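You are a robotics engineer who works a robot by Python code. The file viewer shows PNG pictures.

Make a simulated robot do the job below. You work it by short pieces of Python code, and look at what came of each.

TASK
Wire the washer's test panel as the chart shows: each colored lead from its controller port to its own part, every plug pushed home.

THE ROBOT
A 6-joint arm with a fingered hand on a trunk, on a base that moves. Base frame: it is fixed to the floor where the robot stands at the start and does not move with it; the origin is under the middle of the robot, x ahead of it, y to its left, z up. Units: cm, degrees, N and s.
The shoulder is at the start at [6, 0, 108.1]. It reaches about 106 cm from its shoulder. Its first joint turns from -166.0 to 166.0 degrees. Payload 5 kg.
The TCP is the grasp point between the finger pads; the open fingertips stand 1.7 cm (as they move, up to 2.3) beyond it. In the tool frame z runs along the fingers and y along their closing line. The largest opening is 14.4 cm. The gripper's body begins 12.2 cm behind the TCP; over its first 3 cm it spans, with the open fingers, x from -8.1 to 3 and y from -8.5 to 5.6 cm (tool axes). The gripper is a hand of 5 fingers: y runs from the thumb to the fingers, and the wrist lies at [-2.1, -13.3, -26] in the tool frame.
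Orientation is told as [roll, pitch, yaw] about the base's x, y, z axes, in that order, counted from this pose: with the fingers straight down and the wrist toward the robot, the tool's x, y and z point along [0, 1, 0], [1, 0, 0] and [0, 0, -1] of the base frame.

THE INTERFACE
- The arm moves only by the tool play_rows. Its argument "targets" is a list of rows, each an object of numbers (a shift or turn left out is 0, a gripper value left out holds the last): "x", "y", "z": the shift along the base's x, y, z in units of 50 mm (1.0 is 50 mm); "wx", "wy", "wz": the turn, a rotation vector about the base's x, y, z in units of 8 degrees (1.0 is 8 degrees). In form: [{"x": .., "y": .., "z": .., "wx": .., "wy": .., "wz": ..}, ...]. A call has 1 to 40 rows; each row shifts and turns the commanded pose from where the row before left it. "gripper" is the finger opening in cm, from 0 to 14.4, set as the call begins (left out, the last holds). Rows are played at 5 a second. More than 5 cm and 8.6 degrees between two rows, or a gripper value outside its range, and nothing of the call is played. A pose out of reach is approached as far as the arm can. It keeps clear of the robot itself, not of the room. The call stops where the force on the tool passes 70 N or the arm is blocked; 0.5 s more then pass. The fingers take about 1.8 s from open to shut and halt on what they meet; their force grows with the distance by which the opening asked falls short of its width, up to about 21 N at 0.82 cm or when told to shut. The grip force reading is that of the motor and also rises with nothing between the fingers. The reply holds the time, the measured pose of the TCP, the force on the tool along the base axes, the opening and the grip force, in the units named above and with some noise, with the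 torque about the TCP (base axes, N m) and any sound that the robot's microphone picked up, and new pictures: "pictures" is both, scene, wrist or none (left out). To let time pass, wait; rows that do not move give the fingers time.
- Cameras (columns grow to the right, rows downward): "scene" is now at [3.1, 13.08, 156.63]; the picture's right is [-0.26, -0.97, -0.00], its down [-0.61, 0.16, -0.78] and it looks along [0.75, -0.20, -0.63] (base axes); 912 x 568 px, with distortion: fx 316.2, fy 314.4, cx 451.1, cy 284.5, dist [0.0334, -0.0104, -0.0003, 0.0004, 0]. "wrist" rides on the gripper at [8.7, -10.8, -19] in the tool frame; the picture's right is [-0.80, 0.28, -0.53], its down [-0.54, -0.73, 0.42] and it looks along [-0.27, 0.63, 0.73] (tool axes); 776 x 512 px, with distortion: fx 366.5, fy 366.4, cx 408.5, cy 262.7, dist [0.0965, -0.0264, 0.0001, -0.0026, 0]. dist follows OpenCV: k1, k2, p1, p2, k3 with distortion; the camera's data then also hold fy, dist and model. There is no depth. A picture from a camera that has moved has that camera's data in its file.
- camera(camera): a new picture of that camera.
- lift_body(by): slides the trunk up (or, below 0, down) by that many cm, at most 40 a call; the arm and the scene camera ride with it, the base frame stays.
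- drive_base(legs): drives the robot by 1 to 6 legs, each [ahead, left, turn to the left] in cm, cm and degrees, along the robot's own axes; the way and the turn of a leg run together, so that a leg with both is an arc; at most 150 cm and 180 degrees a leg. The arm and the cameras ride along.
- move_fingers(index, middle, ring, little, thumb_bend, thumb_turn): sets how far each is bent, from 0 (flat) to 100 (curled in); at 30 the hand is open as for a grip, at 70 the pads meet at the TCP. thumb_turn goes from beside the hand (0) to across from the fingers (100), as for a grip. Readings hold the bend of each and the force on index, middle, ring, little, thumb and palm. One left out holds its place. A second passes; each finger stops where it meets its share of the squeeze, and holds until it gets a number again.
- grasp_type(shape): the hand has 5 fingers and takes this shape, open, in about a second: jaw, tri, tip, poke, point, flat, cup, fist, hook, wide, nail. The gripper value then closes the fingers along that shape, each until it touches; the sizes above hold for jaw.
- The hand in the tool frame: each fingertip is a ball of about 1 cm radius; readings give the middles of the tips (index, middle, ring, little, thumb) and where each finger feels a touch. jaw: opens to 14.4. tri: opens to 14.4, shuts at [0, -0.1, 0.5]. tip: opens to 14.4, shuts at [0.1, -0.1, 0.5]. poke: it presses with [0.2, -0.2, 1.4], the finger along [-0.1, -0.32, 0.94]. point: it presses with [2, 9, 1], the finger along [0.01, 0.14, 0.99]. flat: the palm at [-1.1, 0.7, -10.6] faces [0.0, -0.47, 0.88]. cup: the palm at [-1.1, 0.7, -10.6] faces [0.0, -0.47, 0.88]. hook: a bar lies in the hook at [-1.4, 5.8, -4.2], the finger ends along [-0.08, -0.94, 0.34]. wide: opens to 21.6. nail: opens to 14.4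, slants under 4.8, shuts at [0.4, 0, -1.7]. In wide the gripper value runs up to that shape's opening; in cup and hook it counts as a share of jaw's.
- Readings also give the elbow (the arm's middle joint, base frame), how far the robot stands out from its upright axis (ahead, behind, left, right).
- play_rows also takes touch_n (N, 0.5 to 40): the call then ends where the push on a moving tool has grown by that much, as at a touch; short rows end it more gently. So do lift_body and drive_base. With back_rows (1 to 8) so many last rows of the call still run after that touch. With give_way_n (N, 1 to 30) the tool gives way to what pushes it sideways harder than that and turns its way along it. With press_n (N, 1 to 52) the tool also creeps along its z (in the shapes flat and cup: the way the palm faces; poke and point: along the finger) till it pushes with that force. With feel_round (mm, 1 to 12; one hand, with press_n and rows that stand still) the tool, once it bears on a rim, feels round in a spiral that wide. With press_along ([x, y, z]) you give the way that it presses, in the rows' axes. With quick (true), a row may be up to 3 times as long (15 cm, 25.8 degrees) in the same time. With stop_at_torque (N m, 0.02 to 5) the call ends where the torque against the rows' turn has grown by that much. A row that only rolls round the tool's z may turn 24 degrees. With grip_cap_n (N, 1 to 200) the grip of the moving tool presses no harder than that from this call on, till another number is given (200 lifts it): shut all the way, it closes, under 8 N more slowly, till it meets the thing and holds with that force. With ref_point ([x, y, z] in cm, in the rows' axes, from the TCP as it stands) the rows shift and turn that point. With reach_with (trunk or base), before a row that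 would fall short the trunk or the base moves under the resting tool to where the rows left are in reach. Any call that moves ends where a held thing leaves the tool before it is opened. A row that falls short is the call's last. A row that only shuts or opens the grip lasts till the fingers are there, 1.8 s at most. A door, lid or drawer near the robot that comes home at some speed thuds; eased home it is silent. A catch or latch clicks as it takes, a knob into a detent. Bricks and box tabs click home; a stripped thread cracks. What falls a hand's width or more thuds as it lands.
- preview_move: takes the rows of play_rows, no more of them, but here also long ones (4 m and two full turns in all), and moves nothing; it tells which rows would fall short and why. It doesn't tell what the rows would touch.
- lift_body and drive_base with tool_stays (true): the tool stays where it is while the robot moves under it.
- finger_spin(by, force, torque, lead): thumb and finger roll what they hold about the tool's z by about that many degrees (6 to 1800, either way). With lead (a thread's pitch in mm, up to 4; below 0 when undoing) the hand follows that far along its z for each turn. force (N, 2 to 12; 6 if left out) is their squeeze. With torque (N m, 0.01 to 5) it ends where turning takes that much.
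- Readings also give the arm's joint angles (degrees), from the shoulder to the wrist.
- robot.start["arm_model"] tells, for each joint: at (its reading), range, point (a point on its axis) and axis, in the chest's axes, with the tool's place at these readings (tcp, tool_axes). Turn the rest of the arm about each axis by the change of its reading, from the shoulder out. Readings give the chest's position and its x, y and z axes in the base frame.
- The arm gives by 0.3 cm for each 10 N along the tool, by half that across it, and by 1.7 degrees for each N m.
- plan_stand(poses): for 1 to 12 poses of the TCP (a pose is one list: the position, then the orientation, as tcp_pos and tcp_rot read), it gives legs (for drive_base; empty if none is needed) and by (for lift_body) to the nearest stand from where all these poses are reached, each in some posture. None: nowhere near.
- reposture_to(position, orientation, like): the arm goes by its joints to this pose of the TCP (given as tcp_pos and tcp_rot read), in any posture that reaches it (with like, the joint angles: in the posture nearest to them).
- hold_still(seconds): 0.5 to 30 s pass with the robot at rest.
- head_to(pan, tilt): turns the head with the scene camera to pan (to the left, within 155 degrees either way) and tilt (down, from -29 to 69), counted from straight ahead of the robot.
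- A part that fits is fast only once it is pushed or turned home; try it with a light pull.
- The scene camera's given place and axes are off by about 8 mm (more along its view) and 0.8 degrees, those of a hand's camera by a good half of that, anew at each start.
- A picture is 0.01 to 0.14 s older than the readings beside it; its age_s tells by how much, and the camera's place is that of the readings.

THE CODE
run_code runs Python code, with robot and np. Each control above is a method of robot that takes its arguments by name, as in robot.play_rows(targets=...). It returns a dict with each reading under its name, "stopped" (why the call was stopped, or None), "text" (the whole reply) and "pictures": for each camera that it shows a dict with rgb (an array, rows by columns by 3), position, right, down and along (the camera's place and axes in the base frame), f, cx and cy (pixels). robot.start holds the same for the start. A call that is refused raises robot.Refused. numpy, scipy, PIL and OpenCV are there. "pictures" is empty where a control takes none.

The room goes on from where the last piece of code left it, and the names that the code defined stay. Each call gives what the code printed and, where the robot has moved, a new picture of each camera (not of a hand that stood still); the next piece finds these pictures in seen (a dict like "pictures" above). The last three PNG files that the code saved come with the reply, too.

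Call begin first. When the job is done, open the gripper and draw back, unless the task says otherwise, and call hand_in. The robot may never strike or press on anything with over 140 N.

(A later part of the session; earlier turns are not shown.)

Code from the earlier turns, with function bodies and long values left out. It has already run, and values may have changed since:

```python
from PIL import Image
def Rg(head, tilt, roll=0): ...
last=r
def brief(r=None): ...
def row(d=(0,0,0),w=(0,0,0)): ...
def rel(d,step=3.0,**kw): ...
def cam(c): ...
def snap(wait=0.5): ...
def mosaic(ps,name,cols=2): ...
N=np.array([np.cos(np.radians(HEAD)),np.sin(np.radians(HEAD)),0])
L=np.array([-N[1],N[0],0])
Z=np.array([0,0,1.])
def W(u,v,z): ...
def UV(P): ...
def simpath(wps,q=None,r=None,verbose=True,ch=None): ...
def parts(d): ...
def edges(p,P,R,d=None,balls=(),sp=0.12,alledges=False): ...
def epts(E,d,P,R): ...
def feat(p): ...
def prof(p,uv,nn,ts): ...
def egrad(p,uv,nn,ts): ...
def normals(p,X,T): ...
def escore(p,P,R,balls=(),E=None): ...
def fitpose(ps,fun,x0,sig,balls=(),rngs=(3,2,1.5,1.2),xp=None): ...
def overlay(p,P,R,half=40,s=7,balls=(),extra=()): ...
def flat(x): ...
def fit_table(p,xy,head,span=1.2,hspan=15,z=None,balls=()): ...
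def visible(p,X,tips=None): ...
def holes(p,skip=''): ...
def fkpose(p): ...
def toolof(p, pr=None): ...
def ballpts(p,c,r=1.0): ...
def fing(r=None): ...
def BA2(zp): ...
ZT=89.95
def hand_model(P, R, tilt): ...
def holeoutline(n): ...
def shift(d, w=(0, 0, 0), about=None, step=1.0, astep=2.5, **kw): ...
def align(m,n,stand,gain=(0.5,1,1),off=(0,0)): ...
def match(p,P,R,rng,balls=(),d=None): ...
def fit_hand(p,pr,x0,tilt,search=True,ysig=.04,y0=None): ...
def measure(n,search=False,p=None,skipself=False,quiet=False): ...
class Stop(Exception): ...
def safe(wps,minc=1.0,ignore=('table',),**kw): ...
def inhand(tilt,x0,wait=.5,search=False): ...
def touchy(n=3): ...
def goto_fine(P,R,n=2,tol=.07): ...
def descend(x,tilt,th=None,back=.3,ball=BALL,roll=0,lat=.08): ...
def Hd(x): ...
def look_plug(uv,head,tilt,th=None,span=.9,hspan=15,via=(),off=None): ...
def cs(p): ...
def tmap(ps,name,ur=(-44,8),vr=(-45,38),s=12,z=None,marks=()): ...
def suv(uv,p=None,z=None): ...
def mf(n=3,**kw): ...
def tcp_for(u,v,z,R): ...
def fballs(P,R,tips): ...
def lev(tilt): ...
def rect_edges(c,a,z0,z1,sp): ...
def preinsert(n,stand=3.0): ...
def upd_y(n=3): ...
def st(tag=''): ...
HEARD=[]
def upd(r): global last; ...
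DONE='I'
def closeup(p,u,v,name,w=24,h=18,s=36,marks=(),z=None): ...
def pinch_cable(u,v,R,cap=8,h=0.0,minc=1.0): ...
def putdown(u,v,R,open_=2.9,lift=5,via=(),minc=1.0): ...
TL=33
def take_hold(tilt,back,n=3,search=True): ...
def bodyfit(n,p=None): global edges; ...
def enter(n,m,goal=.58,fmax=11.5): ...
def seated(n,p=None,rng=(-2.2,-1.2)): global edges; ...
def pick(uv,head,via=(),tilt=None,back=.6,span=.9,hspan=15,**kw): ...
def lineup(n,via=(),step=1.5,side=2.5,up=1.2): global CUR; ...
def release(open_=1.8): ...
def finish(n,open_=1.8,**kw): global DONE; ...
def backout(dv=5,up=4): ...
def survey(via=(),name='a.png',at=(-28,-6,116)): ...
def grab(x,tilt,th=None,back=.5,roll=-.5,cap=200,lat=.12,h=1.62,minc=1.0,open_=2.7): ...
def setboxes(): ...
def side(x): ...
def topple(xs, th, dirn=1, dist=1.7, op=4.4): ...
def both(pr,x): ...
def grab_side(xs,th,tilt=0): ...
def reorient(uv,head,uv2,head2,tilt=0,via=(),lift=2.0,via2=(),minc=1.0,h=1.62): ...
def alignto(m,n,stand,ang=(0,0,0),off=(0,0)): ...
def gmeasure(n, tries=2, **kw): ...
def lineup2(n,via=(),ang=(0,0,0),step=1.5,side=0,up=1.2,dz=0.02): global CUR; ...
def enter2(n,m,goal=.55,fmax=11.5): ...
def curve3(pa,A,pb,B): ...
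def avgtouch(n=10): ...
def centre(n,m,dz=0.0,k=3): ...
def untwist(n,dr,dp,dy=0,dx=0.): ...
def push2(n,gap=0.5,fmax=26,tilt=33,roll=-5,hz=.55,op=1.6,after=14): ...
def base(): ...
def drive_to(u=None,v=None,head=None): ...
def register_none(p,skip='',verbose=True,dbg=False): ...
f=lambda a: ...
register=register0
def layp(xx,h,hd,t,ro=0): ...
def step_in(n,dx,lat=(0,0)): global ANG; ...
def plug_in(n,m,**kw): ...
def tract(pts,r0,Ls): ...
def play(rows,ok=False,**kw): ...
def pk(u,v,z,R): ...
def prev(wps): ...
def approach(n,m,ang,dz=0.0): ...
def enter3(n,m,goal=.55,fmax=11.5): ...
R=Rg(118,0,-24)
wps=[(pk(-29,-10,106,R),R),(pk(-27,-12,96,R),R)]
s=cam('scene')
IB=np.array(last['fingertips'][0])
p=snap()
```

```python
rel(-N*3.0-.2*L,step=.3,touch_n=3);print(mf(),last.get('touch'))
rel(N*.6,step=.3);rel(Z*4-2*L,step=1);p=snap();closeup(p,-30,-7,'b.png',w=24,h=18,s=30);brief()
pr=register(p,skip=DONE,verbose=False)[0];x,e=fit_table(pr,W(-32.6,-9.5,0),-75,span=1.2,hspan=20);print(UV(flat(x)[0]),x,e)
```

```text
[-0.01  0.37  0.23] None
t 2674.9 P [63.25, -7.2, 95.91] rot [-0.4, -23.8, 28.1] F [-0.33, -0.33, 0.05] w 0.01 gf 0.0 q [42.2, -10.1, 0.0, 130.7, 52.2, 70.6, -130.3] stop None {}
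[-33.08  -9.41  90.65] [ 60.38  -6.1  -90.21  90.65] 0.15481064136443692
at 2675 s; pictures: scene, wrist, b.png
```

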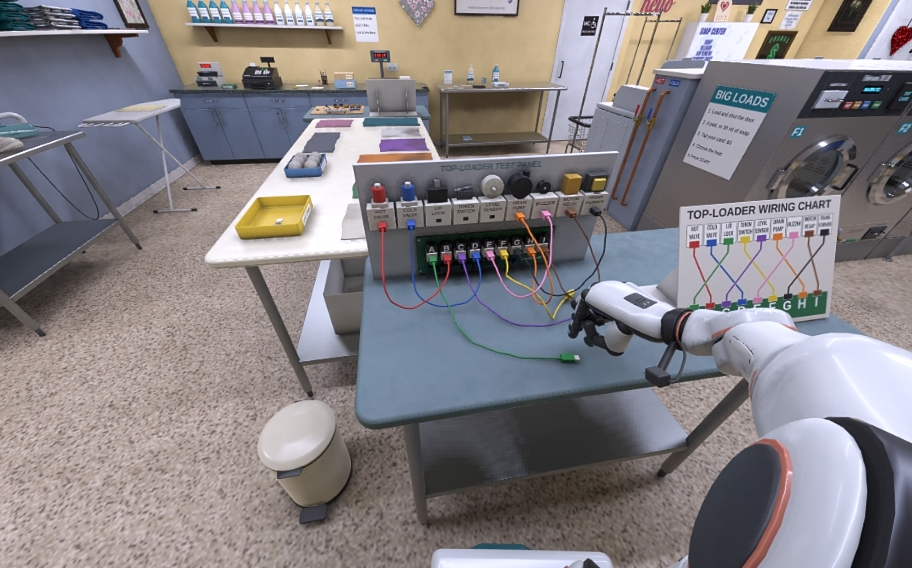

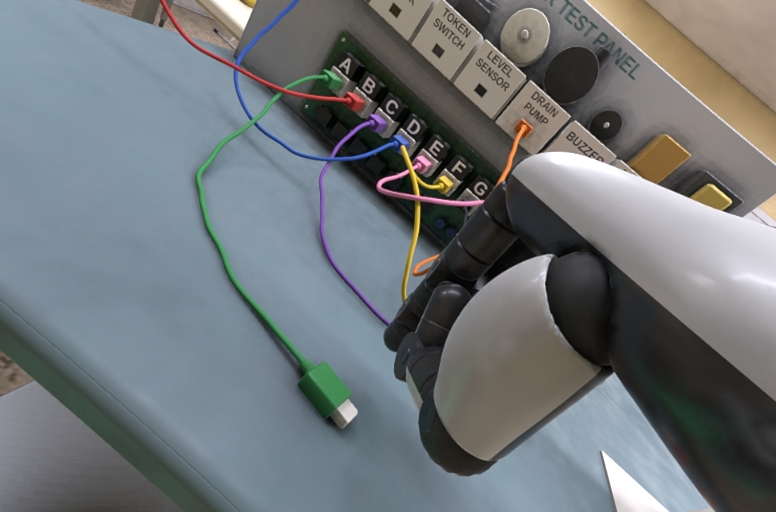

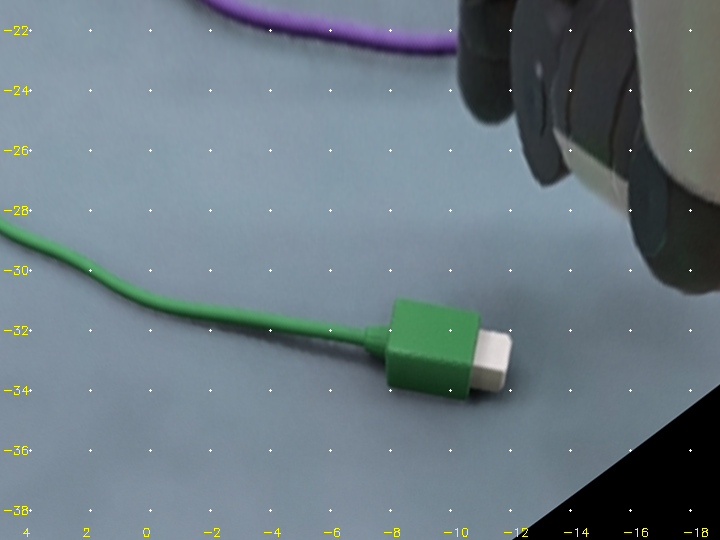

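```python
safe([(W(-31,-11,108),R),(W(-30,-6,114),Rg(85,8))],step=2.5,astep=5)
upd(robot.grasp_type(shape='nail'));play([row()]*8,gripper=2.7)
Rq=Rg(-90,TL)
w=[(W(-31,-2,112),Rg(10,25)),(W(-33,-3,104),Rg(-50,TL)),(tcp_for(-33,-8.8,ZT+6,Rq),Rq),(tcp_for(-33,-8.8,ZT+1.7,Rq),Rq)]
simpath(w);prev(w);brief()
```

```text
sim [-31.  -2. 112.] [-17. -26. 115. -68.  90.  84.] err 0.00 jump 9 {}
  sim [-33.  -3. 104.] [-23.  -0. 106. -86. 132. 126.] err 0.00 jump 9 {}
  sim [-33.11  -9.45  94.29] [ -6.  21.  93. -76. 139. 145.] err 0.00 jump 9 {}
  sim [-33.11  -9.45  89.99] [ -6.  24.  95. -70. 130. 153.] err 0.00 jump 9 {'table': (0.8, 'h2')}
 preview 20 every row is in reach
t 2682.8 P [62.8, -2.36, 114.27] rot [8.1, -0.3, -5.3] F [0.11, -0.12, 0.02] w 2.65 gf 0.0 q [19.2, -19.1, 0.0, 102.7, -3.3, 73.2, -35.4] stop None {}
at 2683 s; pictures: scene, wrist
```

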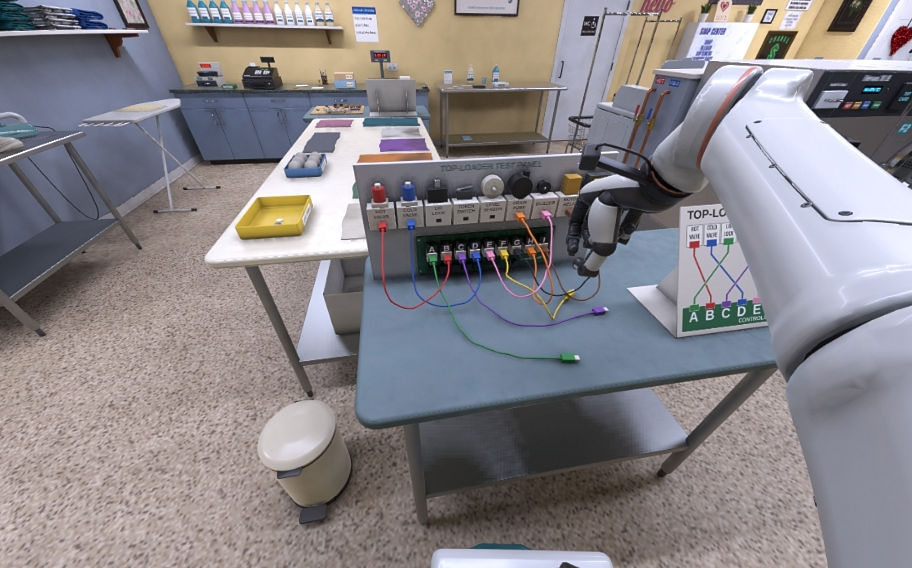

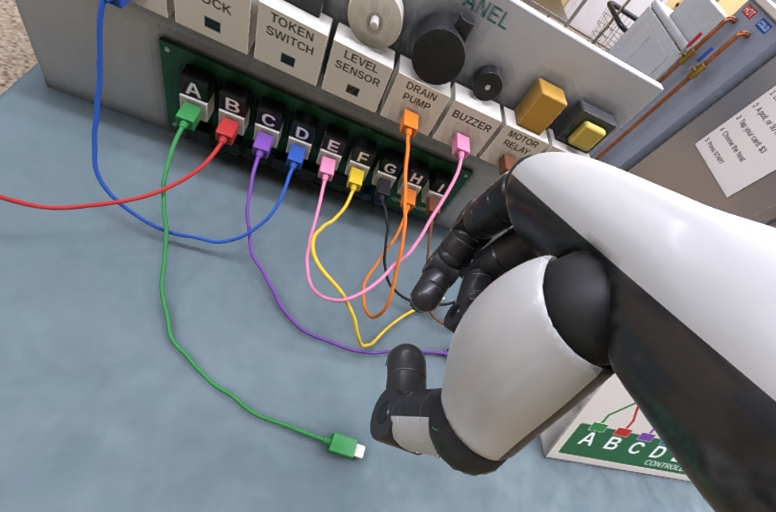

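```python
x=pick((-33.08,-9.4),-90,via=[(W(-31,-2,112),Rg(10,25)),(W(-33,-3,104),Rg(-50,TL))],back=.7,h=1.7);brief()
```

```text
plug [-32.8   -9.4   90.65] head -90.5 e 0.14
 down err [ 0.05 -0.12  0.01] F [ 0.  -0.2 -0.2] None
 grip 20.7 1.11 [[0.05, 0.8, -1.15], [-0.13, -0.97, -1.19]] F [0.13, 0.03, 0.18]
 hold: contact [-0.61  0.11  0.96] plug [-0.04  0.11  0.6  -0.62 -0.76  1.97] e 0.18 gf 20.9
t 2704.3 P [60.46, -6.17, 92.08] rot [33.3, -0.9, 179.5] F [-0.28, 0.19, -0.25] w 1.11 gf 20.9 q [-6.3, 23.3, 0.0, 93.1, -73.9, 136.4, 148.1] stop None {}
at 2704 s; pictures: scene, wrist, a.png
```

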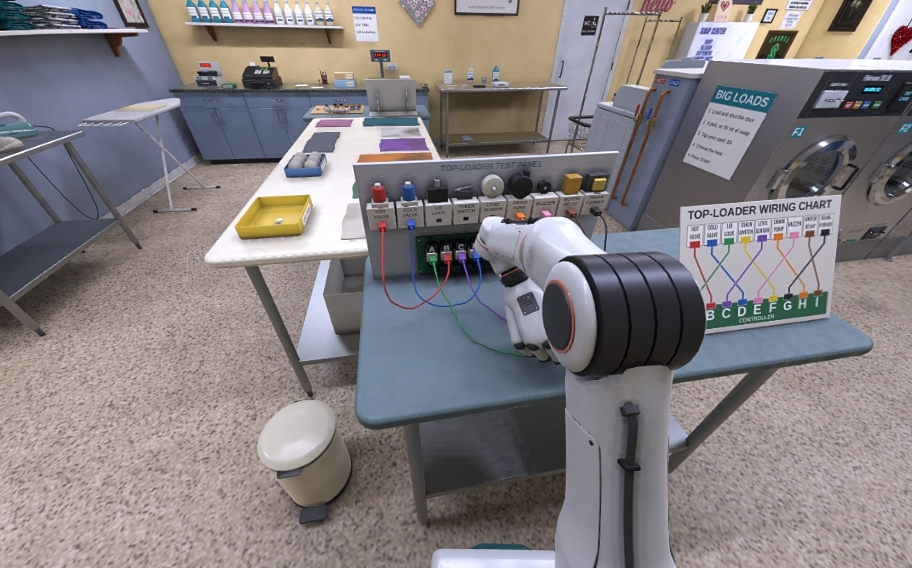

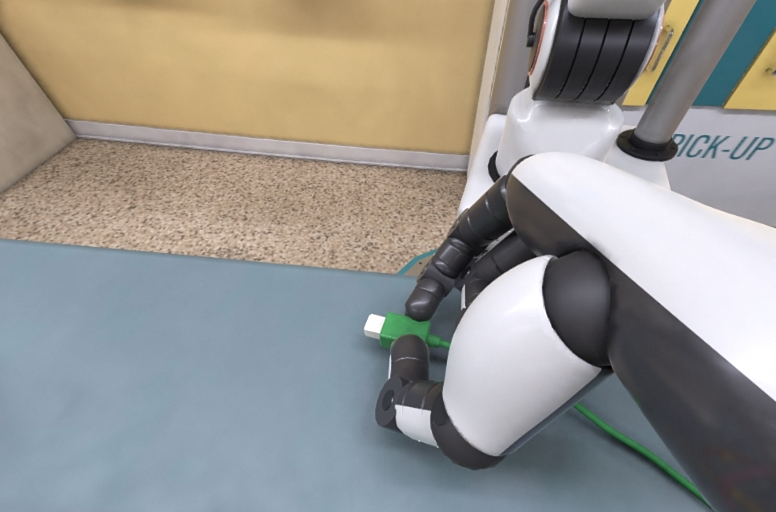

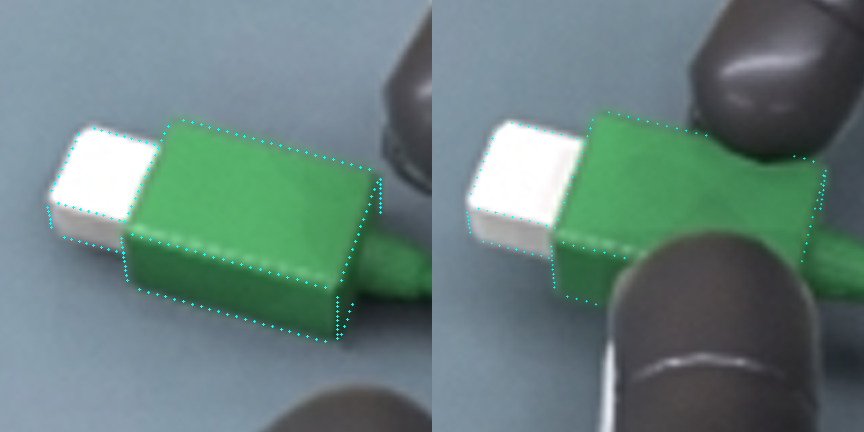

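```python
def wp(u,v,z,hd): 
    R=Rg(hd,TL);return (tcp_for(u,v,z,R),R)
via=[wp(-33,-6,98,-75),wp(-31,0,106,-40),wp(-26,6,112,-5),wp(-16,11,113,10)]
simpath(via)
if prev(via):
    safe(via,step=1.5,astep=4);brief();fing();p=snap()
```

```text
sim [-32.94  -6.66  96.34] [-13.  14.  99. -78. 134. 142.] err 0.00 jump 3 {'table': (4.3, 'h2')}
  sim [-30.58  -0.51 104.34] [-27.  -1. 106. -85. 126. 125.] err 0.00 jump 3 {}
  sim [-25.36   5.83 110.34] [-33. -11. 108. -81. 105. 110.] err 0.00 jump 4 {}
  sim [-15.34  11.   111.34] [-32.  -1.  96. -75.  90. 105.] err 0.00 jump 5 {}
 preview 12 every row is in reach
t 2710.7 P [74.4, 16.99, 111.22] rot [32.4, 0.0, -80.3] F [-0.7, 0.5, 0.9] w 1.06 gf 20.8 q [-32.0, -0.5, 0.0, 95.5, -74.6, 91.3, 103.9] stop None {}
   ff [16.7, 0.0, 0.0, 0.0, 17.3, 0.1] touch [[-0.11, 0.82, -0.72], None, None, None, [-0.21, -0.95, -0.9]] tips [0.43, 1.51, -1.5] [0.25, -1.8, -1.8]
at 2711 s; pictures: scene, wrist
```

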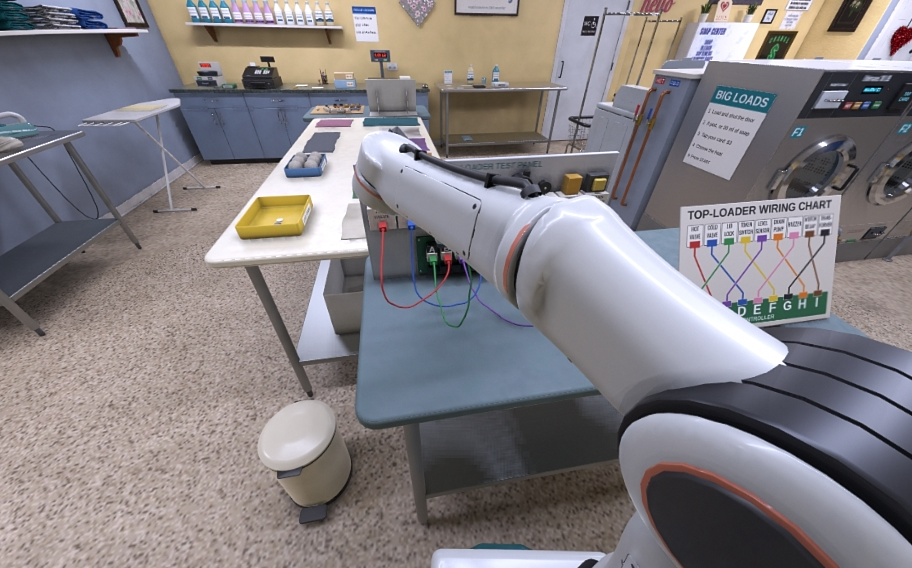

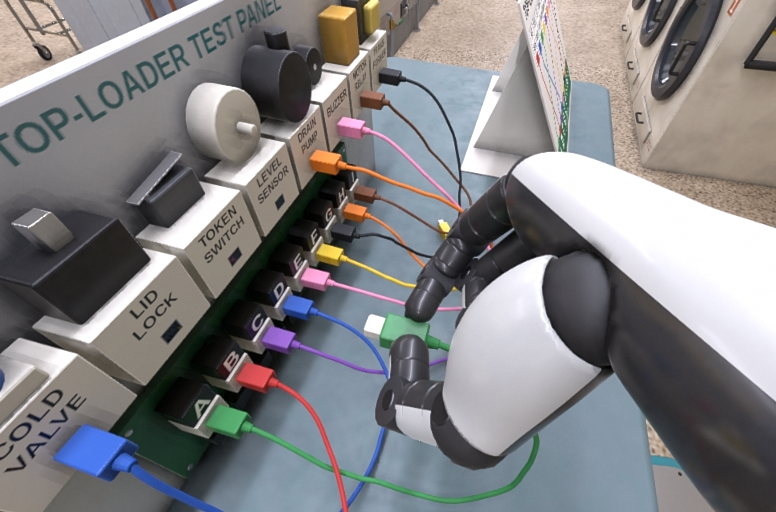

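```python
m,ims=lineup2('3',ang=(2,0,0));mosaic(ims,'a.png',2);brief()
```

```text
clear {'plug2': (0.1, 'h2')}
  meas 3 tip [-1.77  0.19 -0.12] rpy [-1.9 -0.7 -0.5] hand [ 0.    0.11  0.44 -2.11 -1.3   1.08] e 0.25  gf 20.9 F [ 0.3  0.  -0.2]
  meas 3 tip [-1.   -0.08  0.12] rpy [0.7 0.7 0.1] hand [-0.01  0.11  0.46 -2.3  -0.62  1.31] e 0.32  gf 20.6 F [ 0.3 -0.5 -0.2]
  meas 3 tip [-0.43 -0.09 -0.12] rpy [ 1.4 -0.2 -0.2] hand [ 0.    0.08  0.38 -2.09 -1.51  0.95] e 0.32  gf 21.0 F [ 0.2 -0.1 -0.2]
  meas 3 tip [-0.38  0.04 -0.05] rpy [ 1.4 -0.3 -0.2] hand [ 0.    0.08  0.38 -2.05 -1.54  0.98] e 0.24  gf 21.3 F [-0.2 -0.1 -0.3]
  meas 3 tip [-0.36  0.05  0.15] rpy [ 1.3 -0.3 -0.1] hand [ 0.    0.08  0.39 -2.22 -1.57  1.1 ] e 0.30  gf 20.9 F [ 0.3 -0.1 -0.5]
  meas 3 tip [-0.44  0.01  0.02] rpy [ 1.8 -0.3 -0.4] hand [ 0.01  0.08  0.37 -1.68 -1.56  0.79] e 0.30  gf 21.0 F [-0.1 -0.1 -0.2]
 contact [-0.6   0.07  0.65] [(0.1, 'plug2', 'h2'), (2.2, 'parts', 'h2')]
   ff [16.7, 0.1, 0.0, 0.1, 17.2, 0.0] touch [[-0.11, 0.85, -0.71], None, None, None, [-0.23, -1.01, -0.91]] tips [0.43, 1.51, -1.5] [0.25, -1.8, -1.8]
t 2723.7 P [86.02, 22.19, 109.03] rot [31.7, 3.5, -81.2] F [-0.08, -0.1, -0.19] w 1.06 gf 21.0 q [-29.1, 20.9, 0.0, 70.5, -70.6, 91.9, 99.9] stop None {}
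at 2724 s; pictures: scene, wrist, a.png
```

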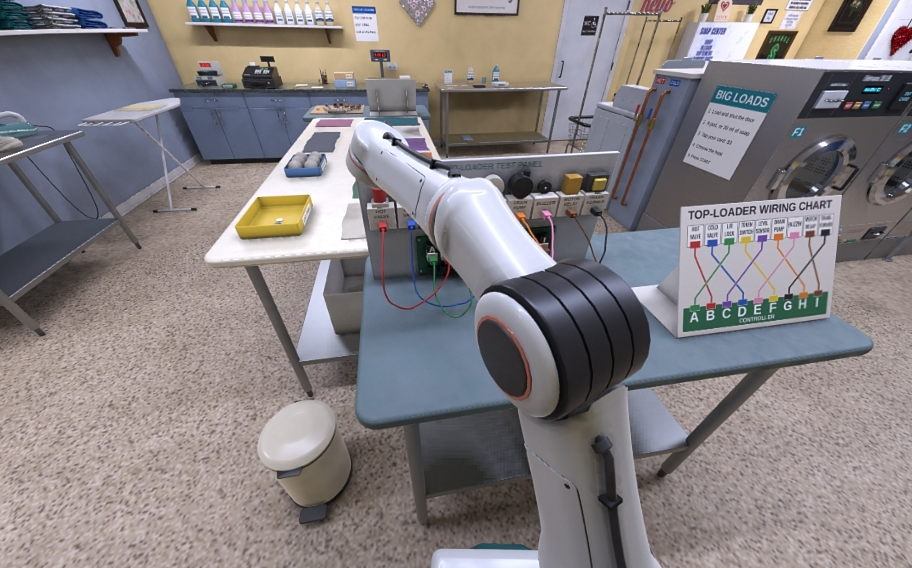

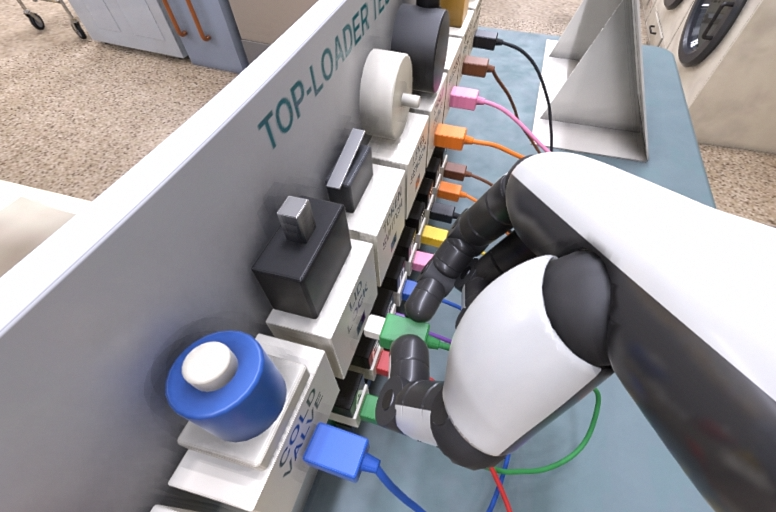

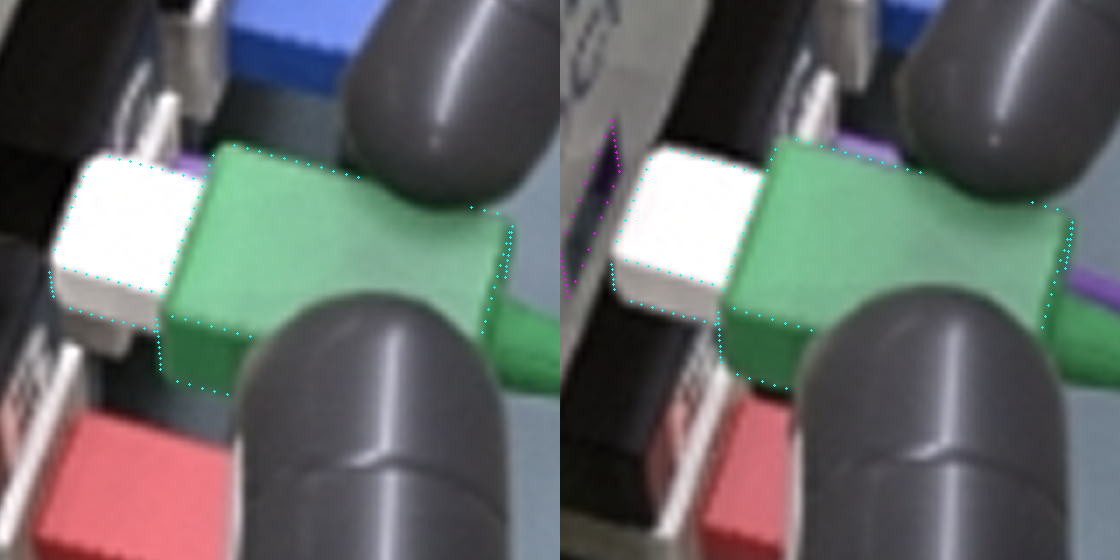

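```python
h0=len(HEARD);ok=plug_in('3',m,open_=1.7,roll=-2,hz=.5);print(ok,HEARD[h0:]);brief()
```

```text
in [-0.26  0.03 -0.01] [ 1.  0. -0.] F [ 0.3  0.2 -0.1] hand [-0.01  0.08  0.38] 16.7 17.1
  in [-0.04 -0.01  0.02] [ 2. -0. -1.] F [-0.3 -0.3 -0.2] hand [0.   0.08 0.36] 16.8 17.2
  in [ 0.07 -0.02 -0.1 ] [ 2.  1. -1.] F [-0.7 -0.5 -0.4] hand [-0.01  0.08  0.35] 16.6 16.4
  in [ 0.12 -0.05 -0.08] [ 1.  1. -0.] F [-3.1 -0.9 -0.4] hand [-0.02  0.08  0.35] 17.0 16.3
  in [ 0.22 -0.1  -0.13] [1. 1. 1.] F [-4.5 -1.3 -0.7] hand [-0.04  0.09  0.31] 17.3 16.5
  in [ 0.3  -0.1  -0.08] [1. 2. 0.] F [-4.9 -1.4 -0.6] hand [-0.05  0.09  0.32] 17.5 16.7
  in [ 0.46 -0.09 -0.05] [1. 1. 1.] F [-4.7 -0.7 -0.3] hand [-0.06  0.09  0.32] 17.2 17.0
  in [ 0.53 -0.11 -0.14] [2. 1. 0.] F [-6.2  0.5 -0.5] hand [-0.05  0.09  0.34] 16.9 17.6
  in [ 0.57 -0.11 -0.1 ] [1. 1. 1.] F [-7.4 -0.   0. ] hand [-0.07  0.09  0.31] 16.8 17.4
True [ 0.57 -0.11 -0.1 ]
 released F [0.1 0.2 0. ] [0.0, 0.0, 0.0, 0.0, 0.1, 0.0] 1.82
 port 3 gap 0.56 [-0.08  0.01  1.69 -2.16  2.93] e 0.17
  >> 2763.9 ['heard: snap']
  start F [ 0.2  0.2 -0.5] touch 0.33; 0.36:-6 0.43:-9 0.43:-10 0.37:-12 0.66:-9 0.72:-10 0.74:-12 0.90:-15 end F [-14.6  -1.6  -0.1] [13.4, 0.0, 0.0, 0.0, 1.9, 0.1] [[0.98, 0.67, -0.65], None, None, None, [0.84, -0.49, -1.02]]
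 port 3 gap 0.05 [-0.02  0.06  0.66 -0.18  1.27] e 0.27
I8HG9FE76DCBA213 [(2763.9, ['heard: snap'])]
True [(2763.9, ['heard: snap'])]
t 2775.5 P [84.87, 21.85, 110.49] rot [32.9, -1.9, -80.0] F [0.01, -0.18, -0.19] w 1.33 gf 0.2 q [-31.3, 18.9, 0.0, 73.5, -76.7, 92.9, 100.5] stop None {}
at 2776 s; pictures: scene, wrist, a.png
```

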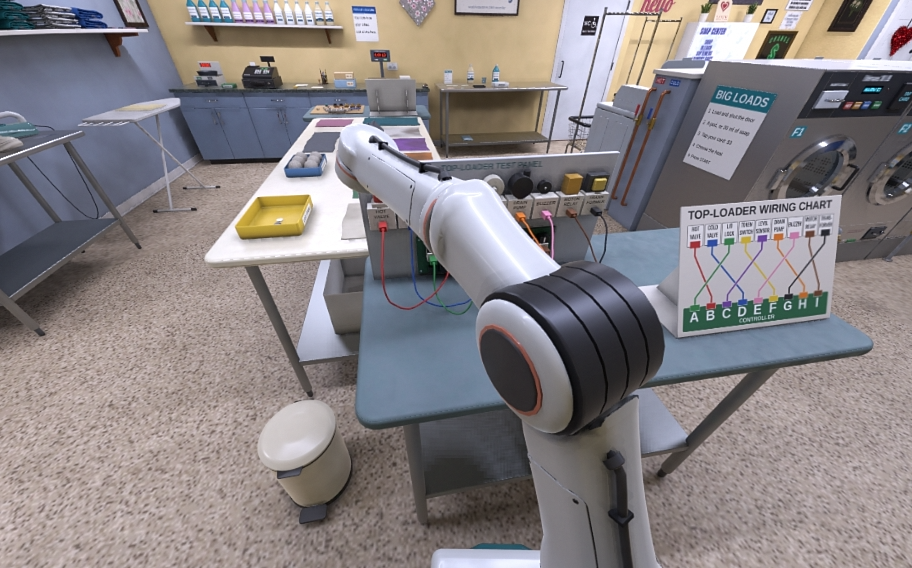

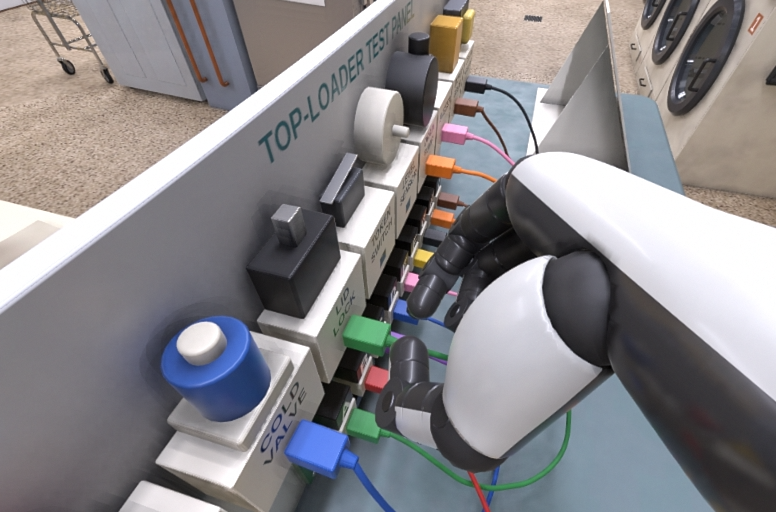

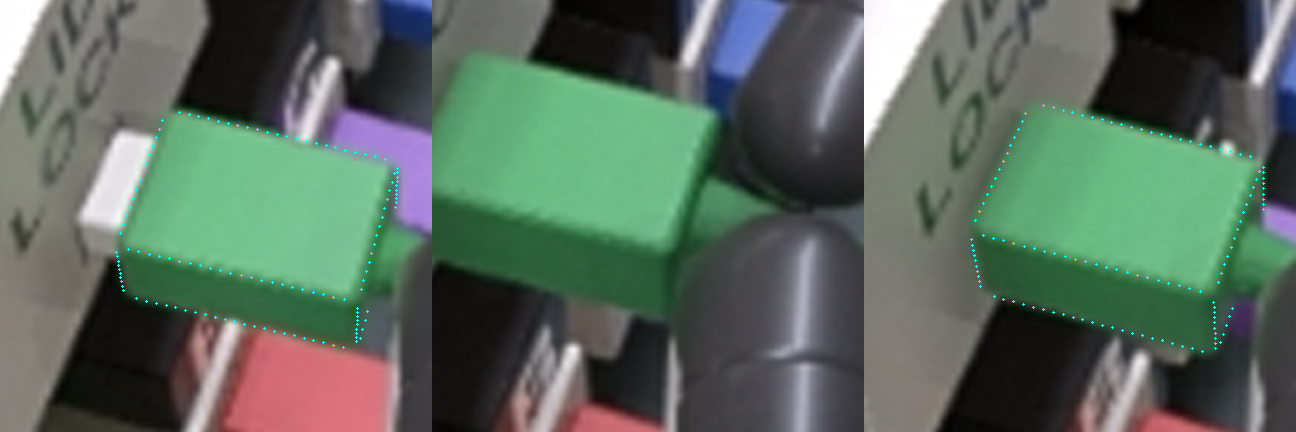

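```python
backout(dv=0,up=5);p,s=survey(at=(-28,-14,118));pS=p;sS=s;brief()
```

```text
t 2783.6 P [66.04, -9.78, 117.91] rot [8.0, -0.1, -4.9] F [-0.14, -0.07, 0.26] w 2.29 gf 0.0 q [28.0, -7.9, 0.0, 87.2, -1.9, 82.0, -46.4] stop None {}
at 2784 s; pictures: scene, wrist, a.png
```

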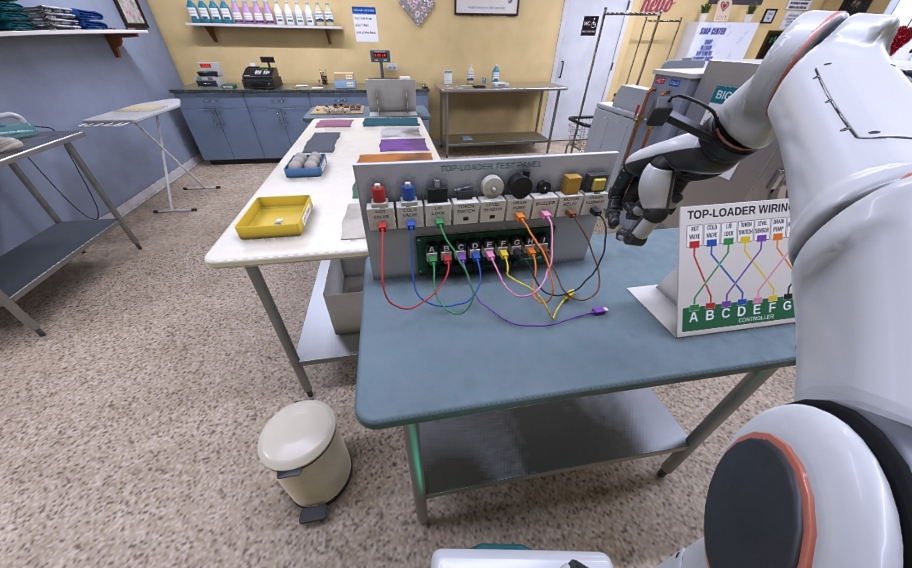

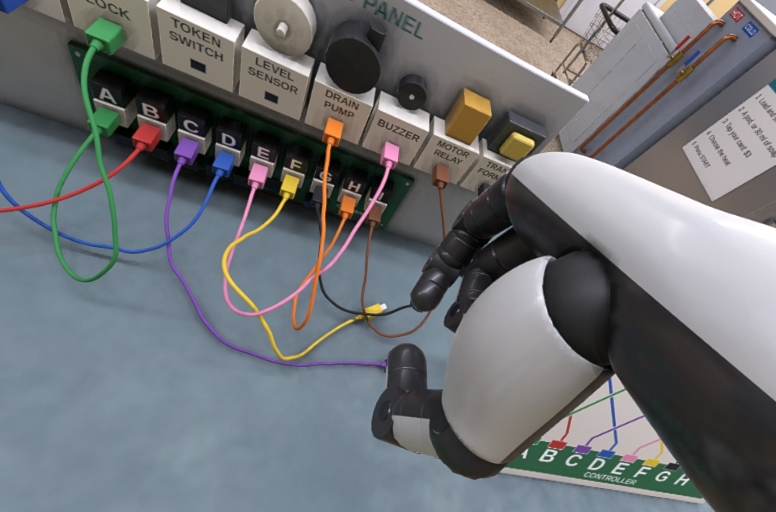

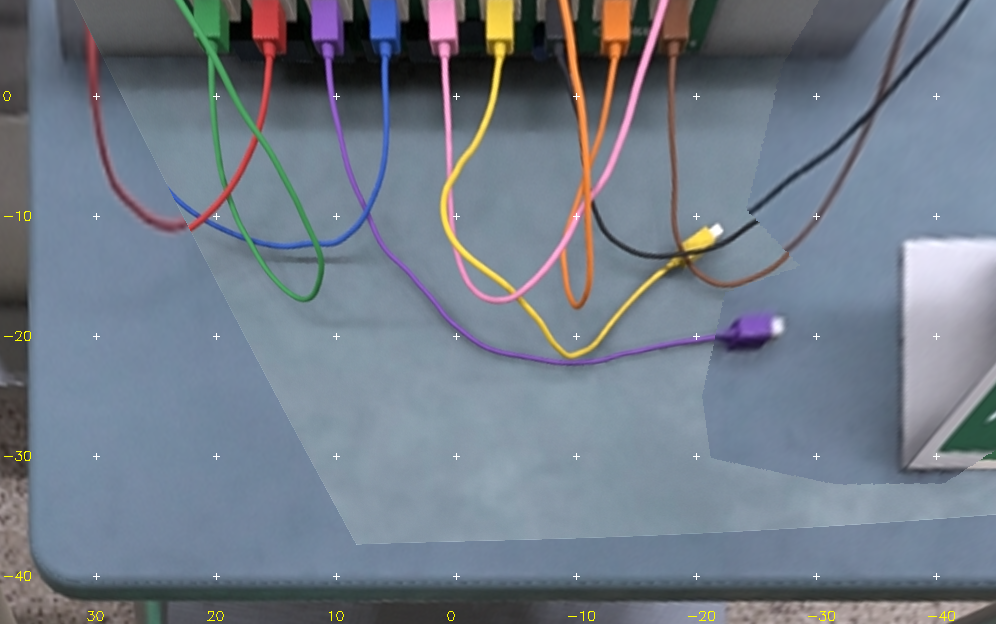

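```python
for hd,tl,ro in [(100,0,-24),(90,0,-24),(80,0,-24),(70,5,-20),(110,0,-24)]:
    R=Rg(hd,tl,ro);w=[(pk(-28,-22,108,R),R),(pk(-24,-26,96,R),R),(pk(-17.2,-25,ZT+3.2,R),R),(pk(-17.2,-24.6,ZT+1.7,R),R),(pk(-30,-19,ZT+1.7,R),R)]
    q,e,j,cl=simpath(w,verbose=False);fd=R@np.array([-.1,-.32,.94])
    print(hd,tl,ro,q.round(),round(e,2),j,{k:v for k,v in cl.items() if v[0]<6});prev(w)
Image.fromarray(pS['rgb'][150:400,200:480]).resize((1120,1000),Image.LANCZOS).save('a.png')
Image.fromarray(sS['rgb'][195:355,440:640]).resize((1200,960),Image.LANCZOS).save('b.png')
```

```text
100 0 -24 [  46.   -6.  133.   68.   55. -130.] 0.0 14.287231815632481 {'chart2': (3.2, 'h11'), 'chart': (3.4, 'h11'), 'table': (0.6, 'h2')}
 preview 12 every row is in reach
90 0 -24 [  42.  -11.  138.   79.   42. -125.] 0.0 13.723616366933797 {'chart2': (4.0, 'h11'), 'chart': (4.0, 'h11'), 'table': (0.6, 'h2')}
 preview 12 every row is in reach
80 0 -24 [  36.  -16.  142.   94.   27. -122.] 0.0 14.054315244870835 {'chart2': (5.0, 'h11'), 'chart': (4.5, 'h9'), 'table': (0.6, 'h2')}
 preview 12 every row is in reach
70 5 -20 [ 33. -17. 141.  86.  17. -99.] 0.0 12.945645323968975 {'chart2': (4.6, 'h11'), 'chart': (4.1, 'h9'), 'table': (1.0, 'h2')}
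 preview 12 every row is in reach
110 0 -24 [  48.   -0.  127.   58.   67. -135.] 0.0 12.257503029695968 {'chart2': (2.7, 'h11'), 'chart': (2.3, 'wrist'), 'table': (0.6, 'h2')}
 preview 13 every row is in reach
at 2784 s; pictures: scene, wrist, a.png, b.png
```

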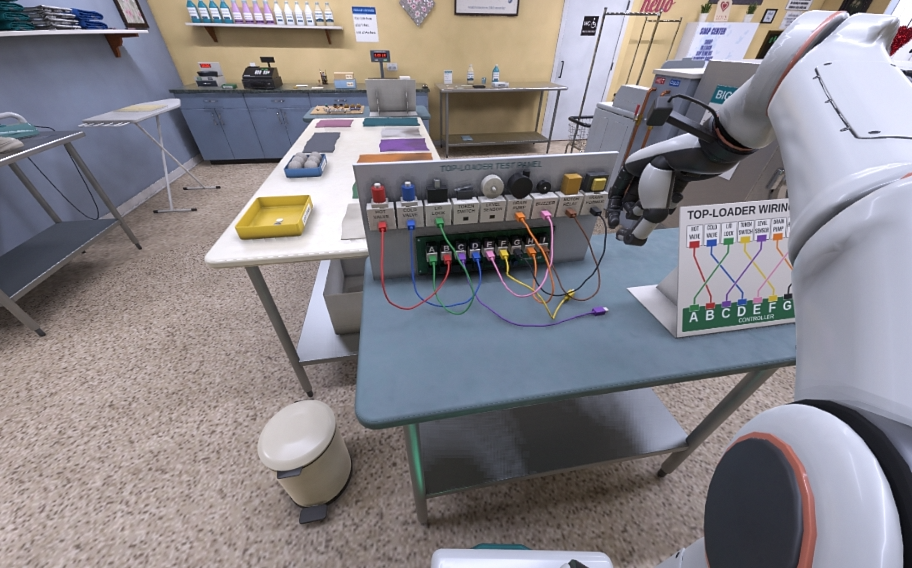

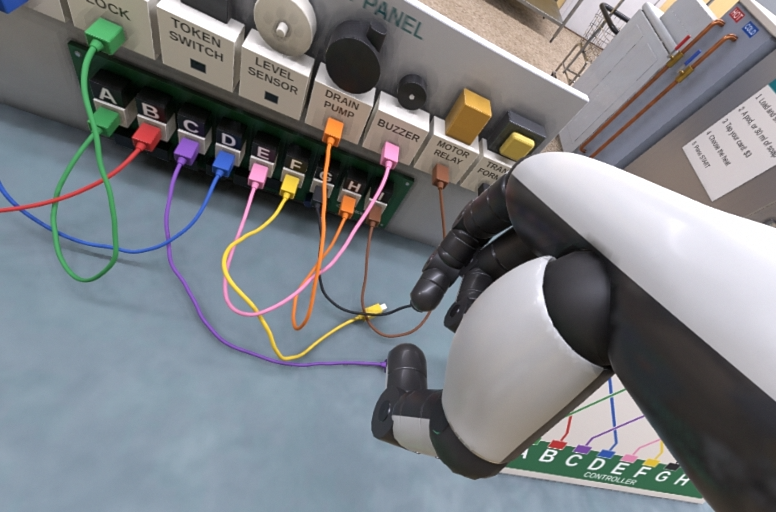

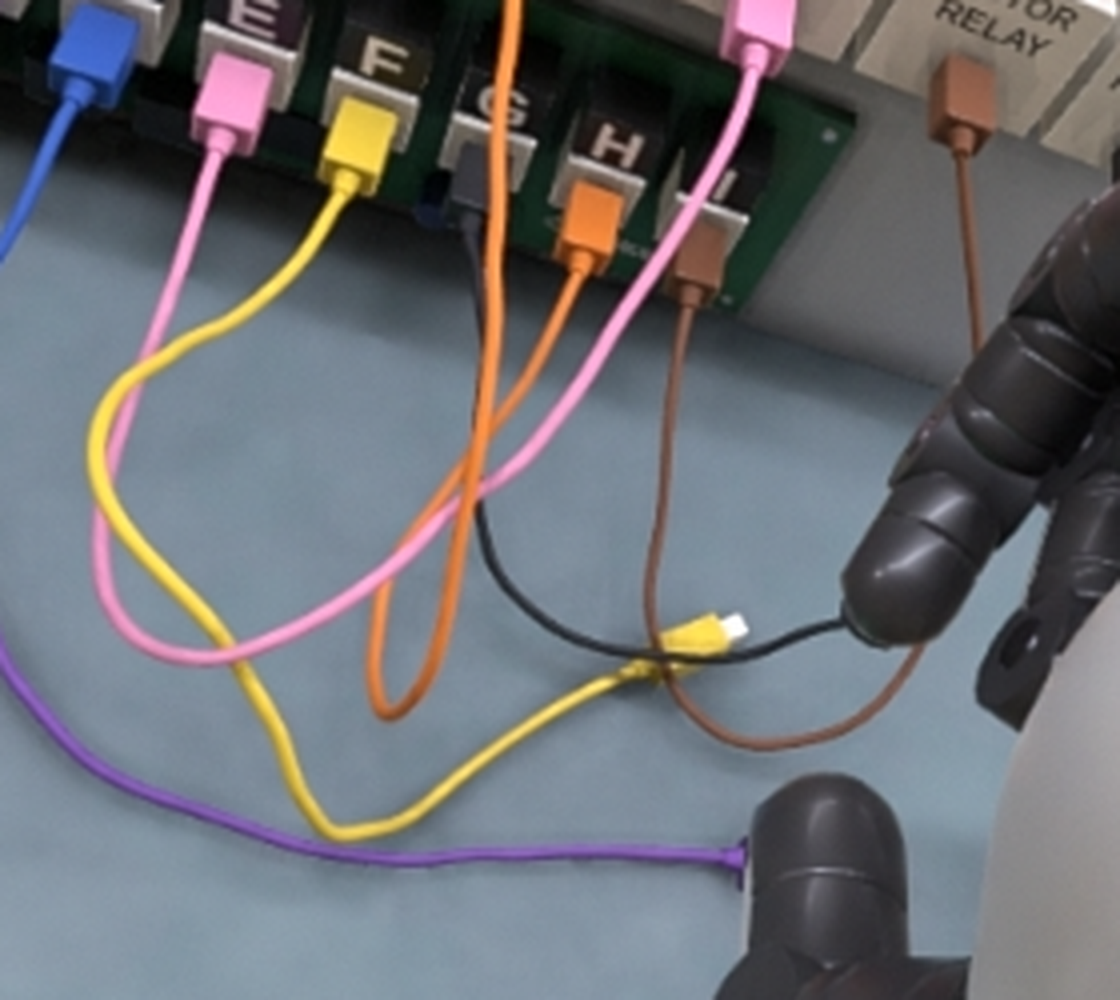

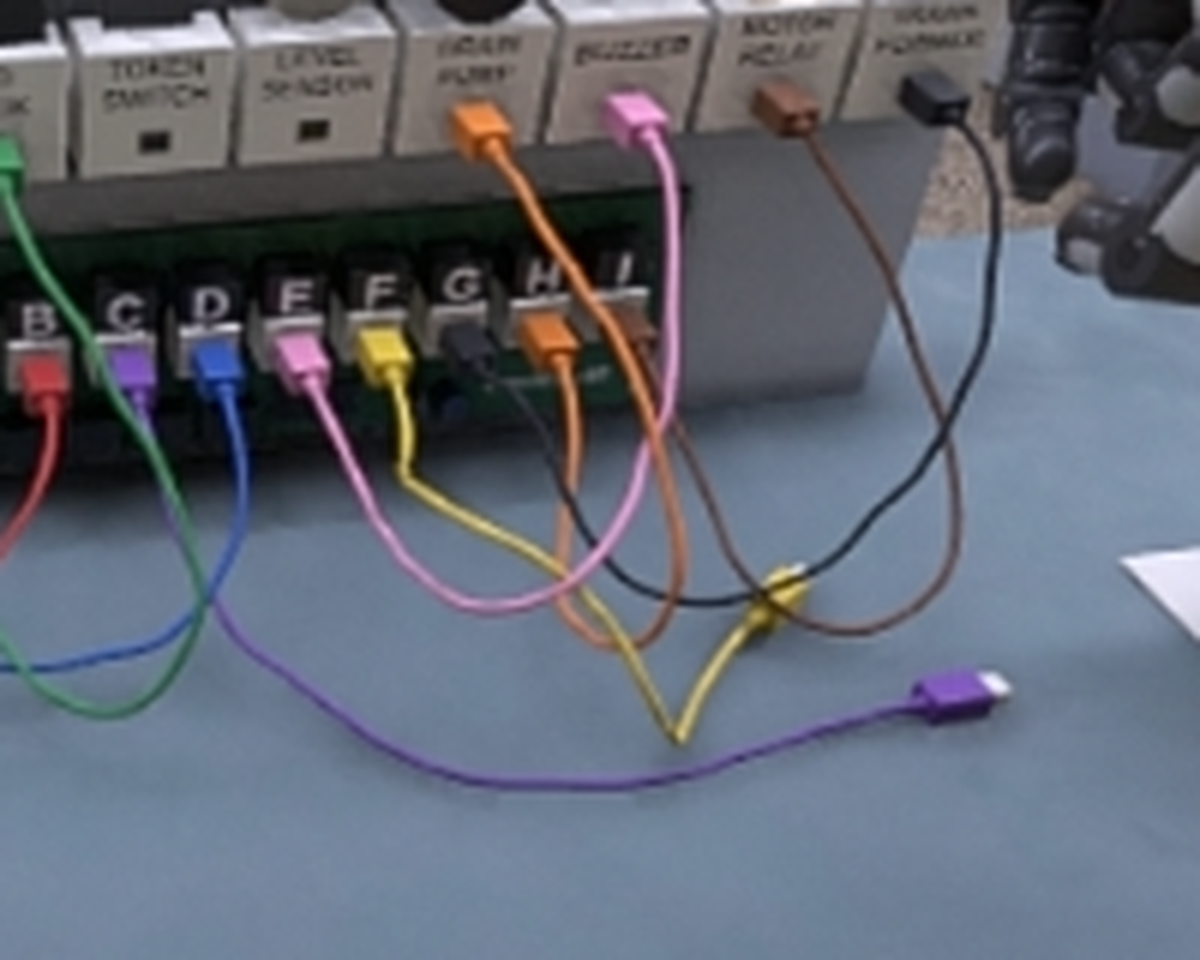

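```python
pw=register(pS,skip=DONE,verbose=False)[0];ps=cs(sS)
wz=lambda L_:[(200+a/4-.375,150+b/4-.375) for a,b in L_]
sz=lambda L_:[(440+a/6-.417,195+b/6-.417) for a,b in L_]
print('brown');curve3(pw,wz([(665,450),(650,600),(690,710),(770,747),(860,715),(915,655),(975,300)]),ps,sz([(660,390),(700,470),(730,560),(790,615),(860,632),(925,600),(957,520),(945,420),(890,280),(810,140)]))
print('black');curve3(pw,wz([(490,550),(580,640),(700,660),(830,625)]),ps,sz([(510,390),(560,480),(610,560),(700,603),(800,582),(880,515),(945,440),(985,340),(998,220),(965,125)]))
print('pink');curve3(pw,wz([(140,370),(100,530),(125,630),(210,660),(330,615),(430,535),(540,440),(650,280)]),ps,sz([(320,390),(365,490),(420,570),(490,607),(570,580),(630,510),(665,400),(678,250),(660,140)]))
print('orange');curve3(pw,wz([(520,390),(410,540),(372,650),(392,716),(440,650),(470,510),(492,300)]),ps,sz([(570,380),(572,480),(560,570),(580,630),(620,648),(665,620),(682,560),(660,440),(610,320),(540,220),(500,160)]))
print('yellow');curve3(pw,wz([(280,280),(190,340),(100,420),(115,520),(215,630),(285,760),(335,833),(420,805),(520,730),(610,680)]),ps,sz([(400,390),(405,470),(470,515),(550,560),(610,620),(655,690),(680,740),(710,680),(750,625)]))
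```

```text
brown
[366. 262.] [(np.float64(0.8), [-8.4, -16.4, 96.3]), (np.float64(8.5), [-22.1, -11.4, 116.0])]
[362. 300.] [(np.float64(2.1), [-12.3, -17.6, 92.6]), (np.float64(8.0), [-24.5, -11.8, 114.8])]
[372. 327.] [(np.float64(3.4), [-15.8, -19.8, 92.0]), (np.float64(7.3), [-24.9, -13.8, 111.4])]
[392. 336.] [(np.float64(4.5), [-16.9, -22.6, 92.8]), (np.float64(6.6), [-22.6, -17.8, 105.6])]
[415. 328.] [(np.float64(6.0), [-17.6, -23.4, 98.4])]
[428. 313.] [(np.float64(5.5), [-9.9, -29.9, 89.4]), (np.float64(6.1), [-13.0, -27.2, 94.8])]
[443. 225.] [(np.float64(1.1), [52.1, -56.4, 46.7]), (np.float64(8.3), [-5.0, -24.0, 105.0])]
black
[322. 287.] [(np.float64(2.1), [-12.6, -11.6, 93.8])]
[345. 310.] [(np.float64(3.1), [-14.5, -15.4, 92.7]), (np.float64(8.8), [-29.5, -9.0, 122.4])]
[375. 315.] [(np.float64(4.0), [-14.5, -19.5, 93.3]), (np.float64(8.3), [-28.0, -11.3, 119.8])]
[407. 306.] [(np.float64(5.1), [-13.3, -23.3, 95.9]), (np.float64(7.7), [-24.5, -15.1, 115.5])]
pink
[235. 242.] [(np.float64(1.2), [-12.0, -0.4, 97.9]), (np.float64(7.4), [-25.1, -3.1, 118.7])]
[225. 282.] [(np.float64(2.2), [-17.4, -1.0, 98.3]), (np.float64(6.7), [-26.5, -3.1, 116.4])]
[231. 307.] [(np.float64(3.1), [-20.4, -2.5, 99.1]), (np.float64(6.1), [-26.5, -3.6, 113.0])]
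[252. 315.] [(np.float64(4.1), [-21.7, -4.7, 101.4]), (np.float64(5.2), [-24.2, -4.8, 107.2])]
[282. 303.] [(np.float64(5.0), [-20.7, -6.9, 103.3])]
[307. 283.] [(np.float64(3.9), [-11.8, -9.8, 92.2]), (np.float64(5.4), [-17.6, -8.8, 102.7])]
[335. 260.] [(np.float64(3.3), [1.5, -14.7, 79.8]), (np.float64(6.0), [-14.3, -11.0, 103.6])]
[362. 220.] [(np.float64(2.0), [37.4, -24.8, 51.8]), (np.float64(6.8), [-10.2, -12.6, 106.8])]
orange
[330. 247.] [(np.float64(0.8), [-7.6, -11.2, 96.1]), (np.float64(7.5), [-13.2, -10.1, 104.1])]
[302. 285.] [(np.float64(2.1), [-12.9, -9.1, 93.6]), (np.float64(7.0), [-19.4, -8.2, 105.4])]
[293. 312.] [(np.float64(3.3), [-17.0, -8.8, 93.7]), (np.float64(6.4), [-21.6, -8.1, 103.7])]
[298. 329.] [(np.float64(5.1), [-20.7, -9.5, 97.7])]
[310. 312.] [(np.float64(4.0), [-15.4, -11.1, 91.3]), (np.float64(6.1), [-19.5, -10.1, 100.2])]
[317. 277.] [(np.float64(2.1), [-9.3, -11.1, 90.3]), (np.float64(7.0), [-17.1, -9.6, 103.7])]
[323. 225.] [(np.float64(8.1), [-12.7, -8.5, 106.9])]
yellow
[270. 220.] [(np.float64(0.6), [-7.5, -3.0, 98.0])]
[247. 235.] [(np.float64(0.9), [-11.7, -1.5, 99.7])]
[225. 255.] [(np.float64(1.3), [-16.4, -0.5, 102.2])]
[228. 280.] [(np.float64(2.1), [-19.1, -1.7, 102.3])]
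[253. 307.] [(np.float64(3.2), [-20.7, -4.6, 100.8])]
[271. 340.] [(np.float64(4.4), [-22.5, -7.1, 98.0])]
[283. 358.] [(np.float64(5.5), [-23.2, -9.1, 94.9])]
[305. 351.] [(np.float64(5.9), [-20.4, -11.7, 90.6]), (np.float64(6.2), [-20.8, -11.6, 91.4]), (np.float64(6.6), [-21.4, -11.4, 93.3]), (np.float64(6.8), [-21.9, -11.2, 94.5])]
[330. 332.] [(np.float64(5.9), [-14.9, -15.4, 84.9]), (np.float64(6.3), [-15.7, -15.1, 86.7]), (np.float64(6.6), [-16.4, -14.8, 88.4]), (np.float64(6.8), [-17.0, -14.6, 89.9])]
[352. 320.] [(np.float64(6.0), [-8.4, -20.2, 77.6]), (np.float64(6.2), [-9.3, -19.8, 79.5]), (np.float64(6.5), [-10.2, -19.3, 81.4]), (np.float64(6.7), [-11.2, -18.8, 83.4]), (np.float64(7.6), [-14.1, -17.5, 89.4])]
at 2784 s; pictures: none, as the robot has not moved
```

```python
R=Rg(105,0,-2)
w=[(tcp_for(-29,-17,104,R),R),(tcp_for(-27,-19,95,R),R),(tcp_for(-22.5,-19.5,ZT+3.6,R),R)]
simpath(w+[(tcp_for(-21,-17,ZT+1,R),R),(tcp_for(-35,-3,ZT+1.5,R),R)])
if prev(w+[(tcp_for(-21,-17,ZT+1,R),R),(tcp_for(-35,-3,ZT+1.5,R),R)]):
    safe(w,step=1.5,astep=4,gripper=2.0,touch_n=3);p=snap();closeup(p,-21,-15,'b.png',w=24,h=18,s=30,z=ZT+.25);brief()
```

```text
sim [-28.91 -17.34 102.25] [ 33.  -6. 107.  17.  66. -81.] err 0.00 jump 8 {}
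  sim [-26.91 -19.34  93.25] [ 34.   2. 112.  27.  54. -87.] err 0.00 jump 8 {'table': (4.0, 'h2')}
  sim [-22.41 -19.84  91.8 ] [ 30.   8. 106.  27.  51. -84.] err 0.00 jump 8 {'table': (2.5, 'h2')}
  sim [-20.91 -17.34  89.2 ] [ 27.   9. 109.  31.  45. -82.] err 0.00 jump 8 {'table': (-0.1, 'h2')}
  sim [-34.91  -3.34  89.7 ] [ 21. -23. 140.  28.  42. -74.] err 0.00 jump 8 {'table': (-0.0, 'h2')}
 preview 11 every row is in reach
t 2796.7 P [72.84, -14.6, 91.93] rot [0.2, -1.9, 15.0] F [0.03, 0.1, -0.1] w 2.02 gf 0.1 q [30.1, 8.2, 0.0, 106.1, 27.0, 51.1, -83.3] stop None {}
at 2797 s; pictures: scene, wrist, b.png
```

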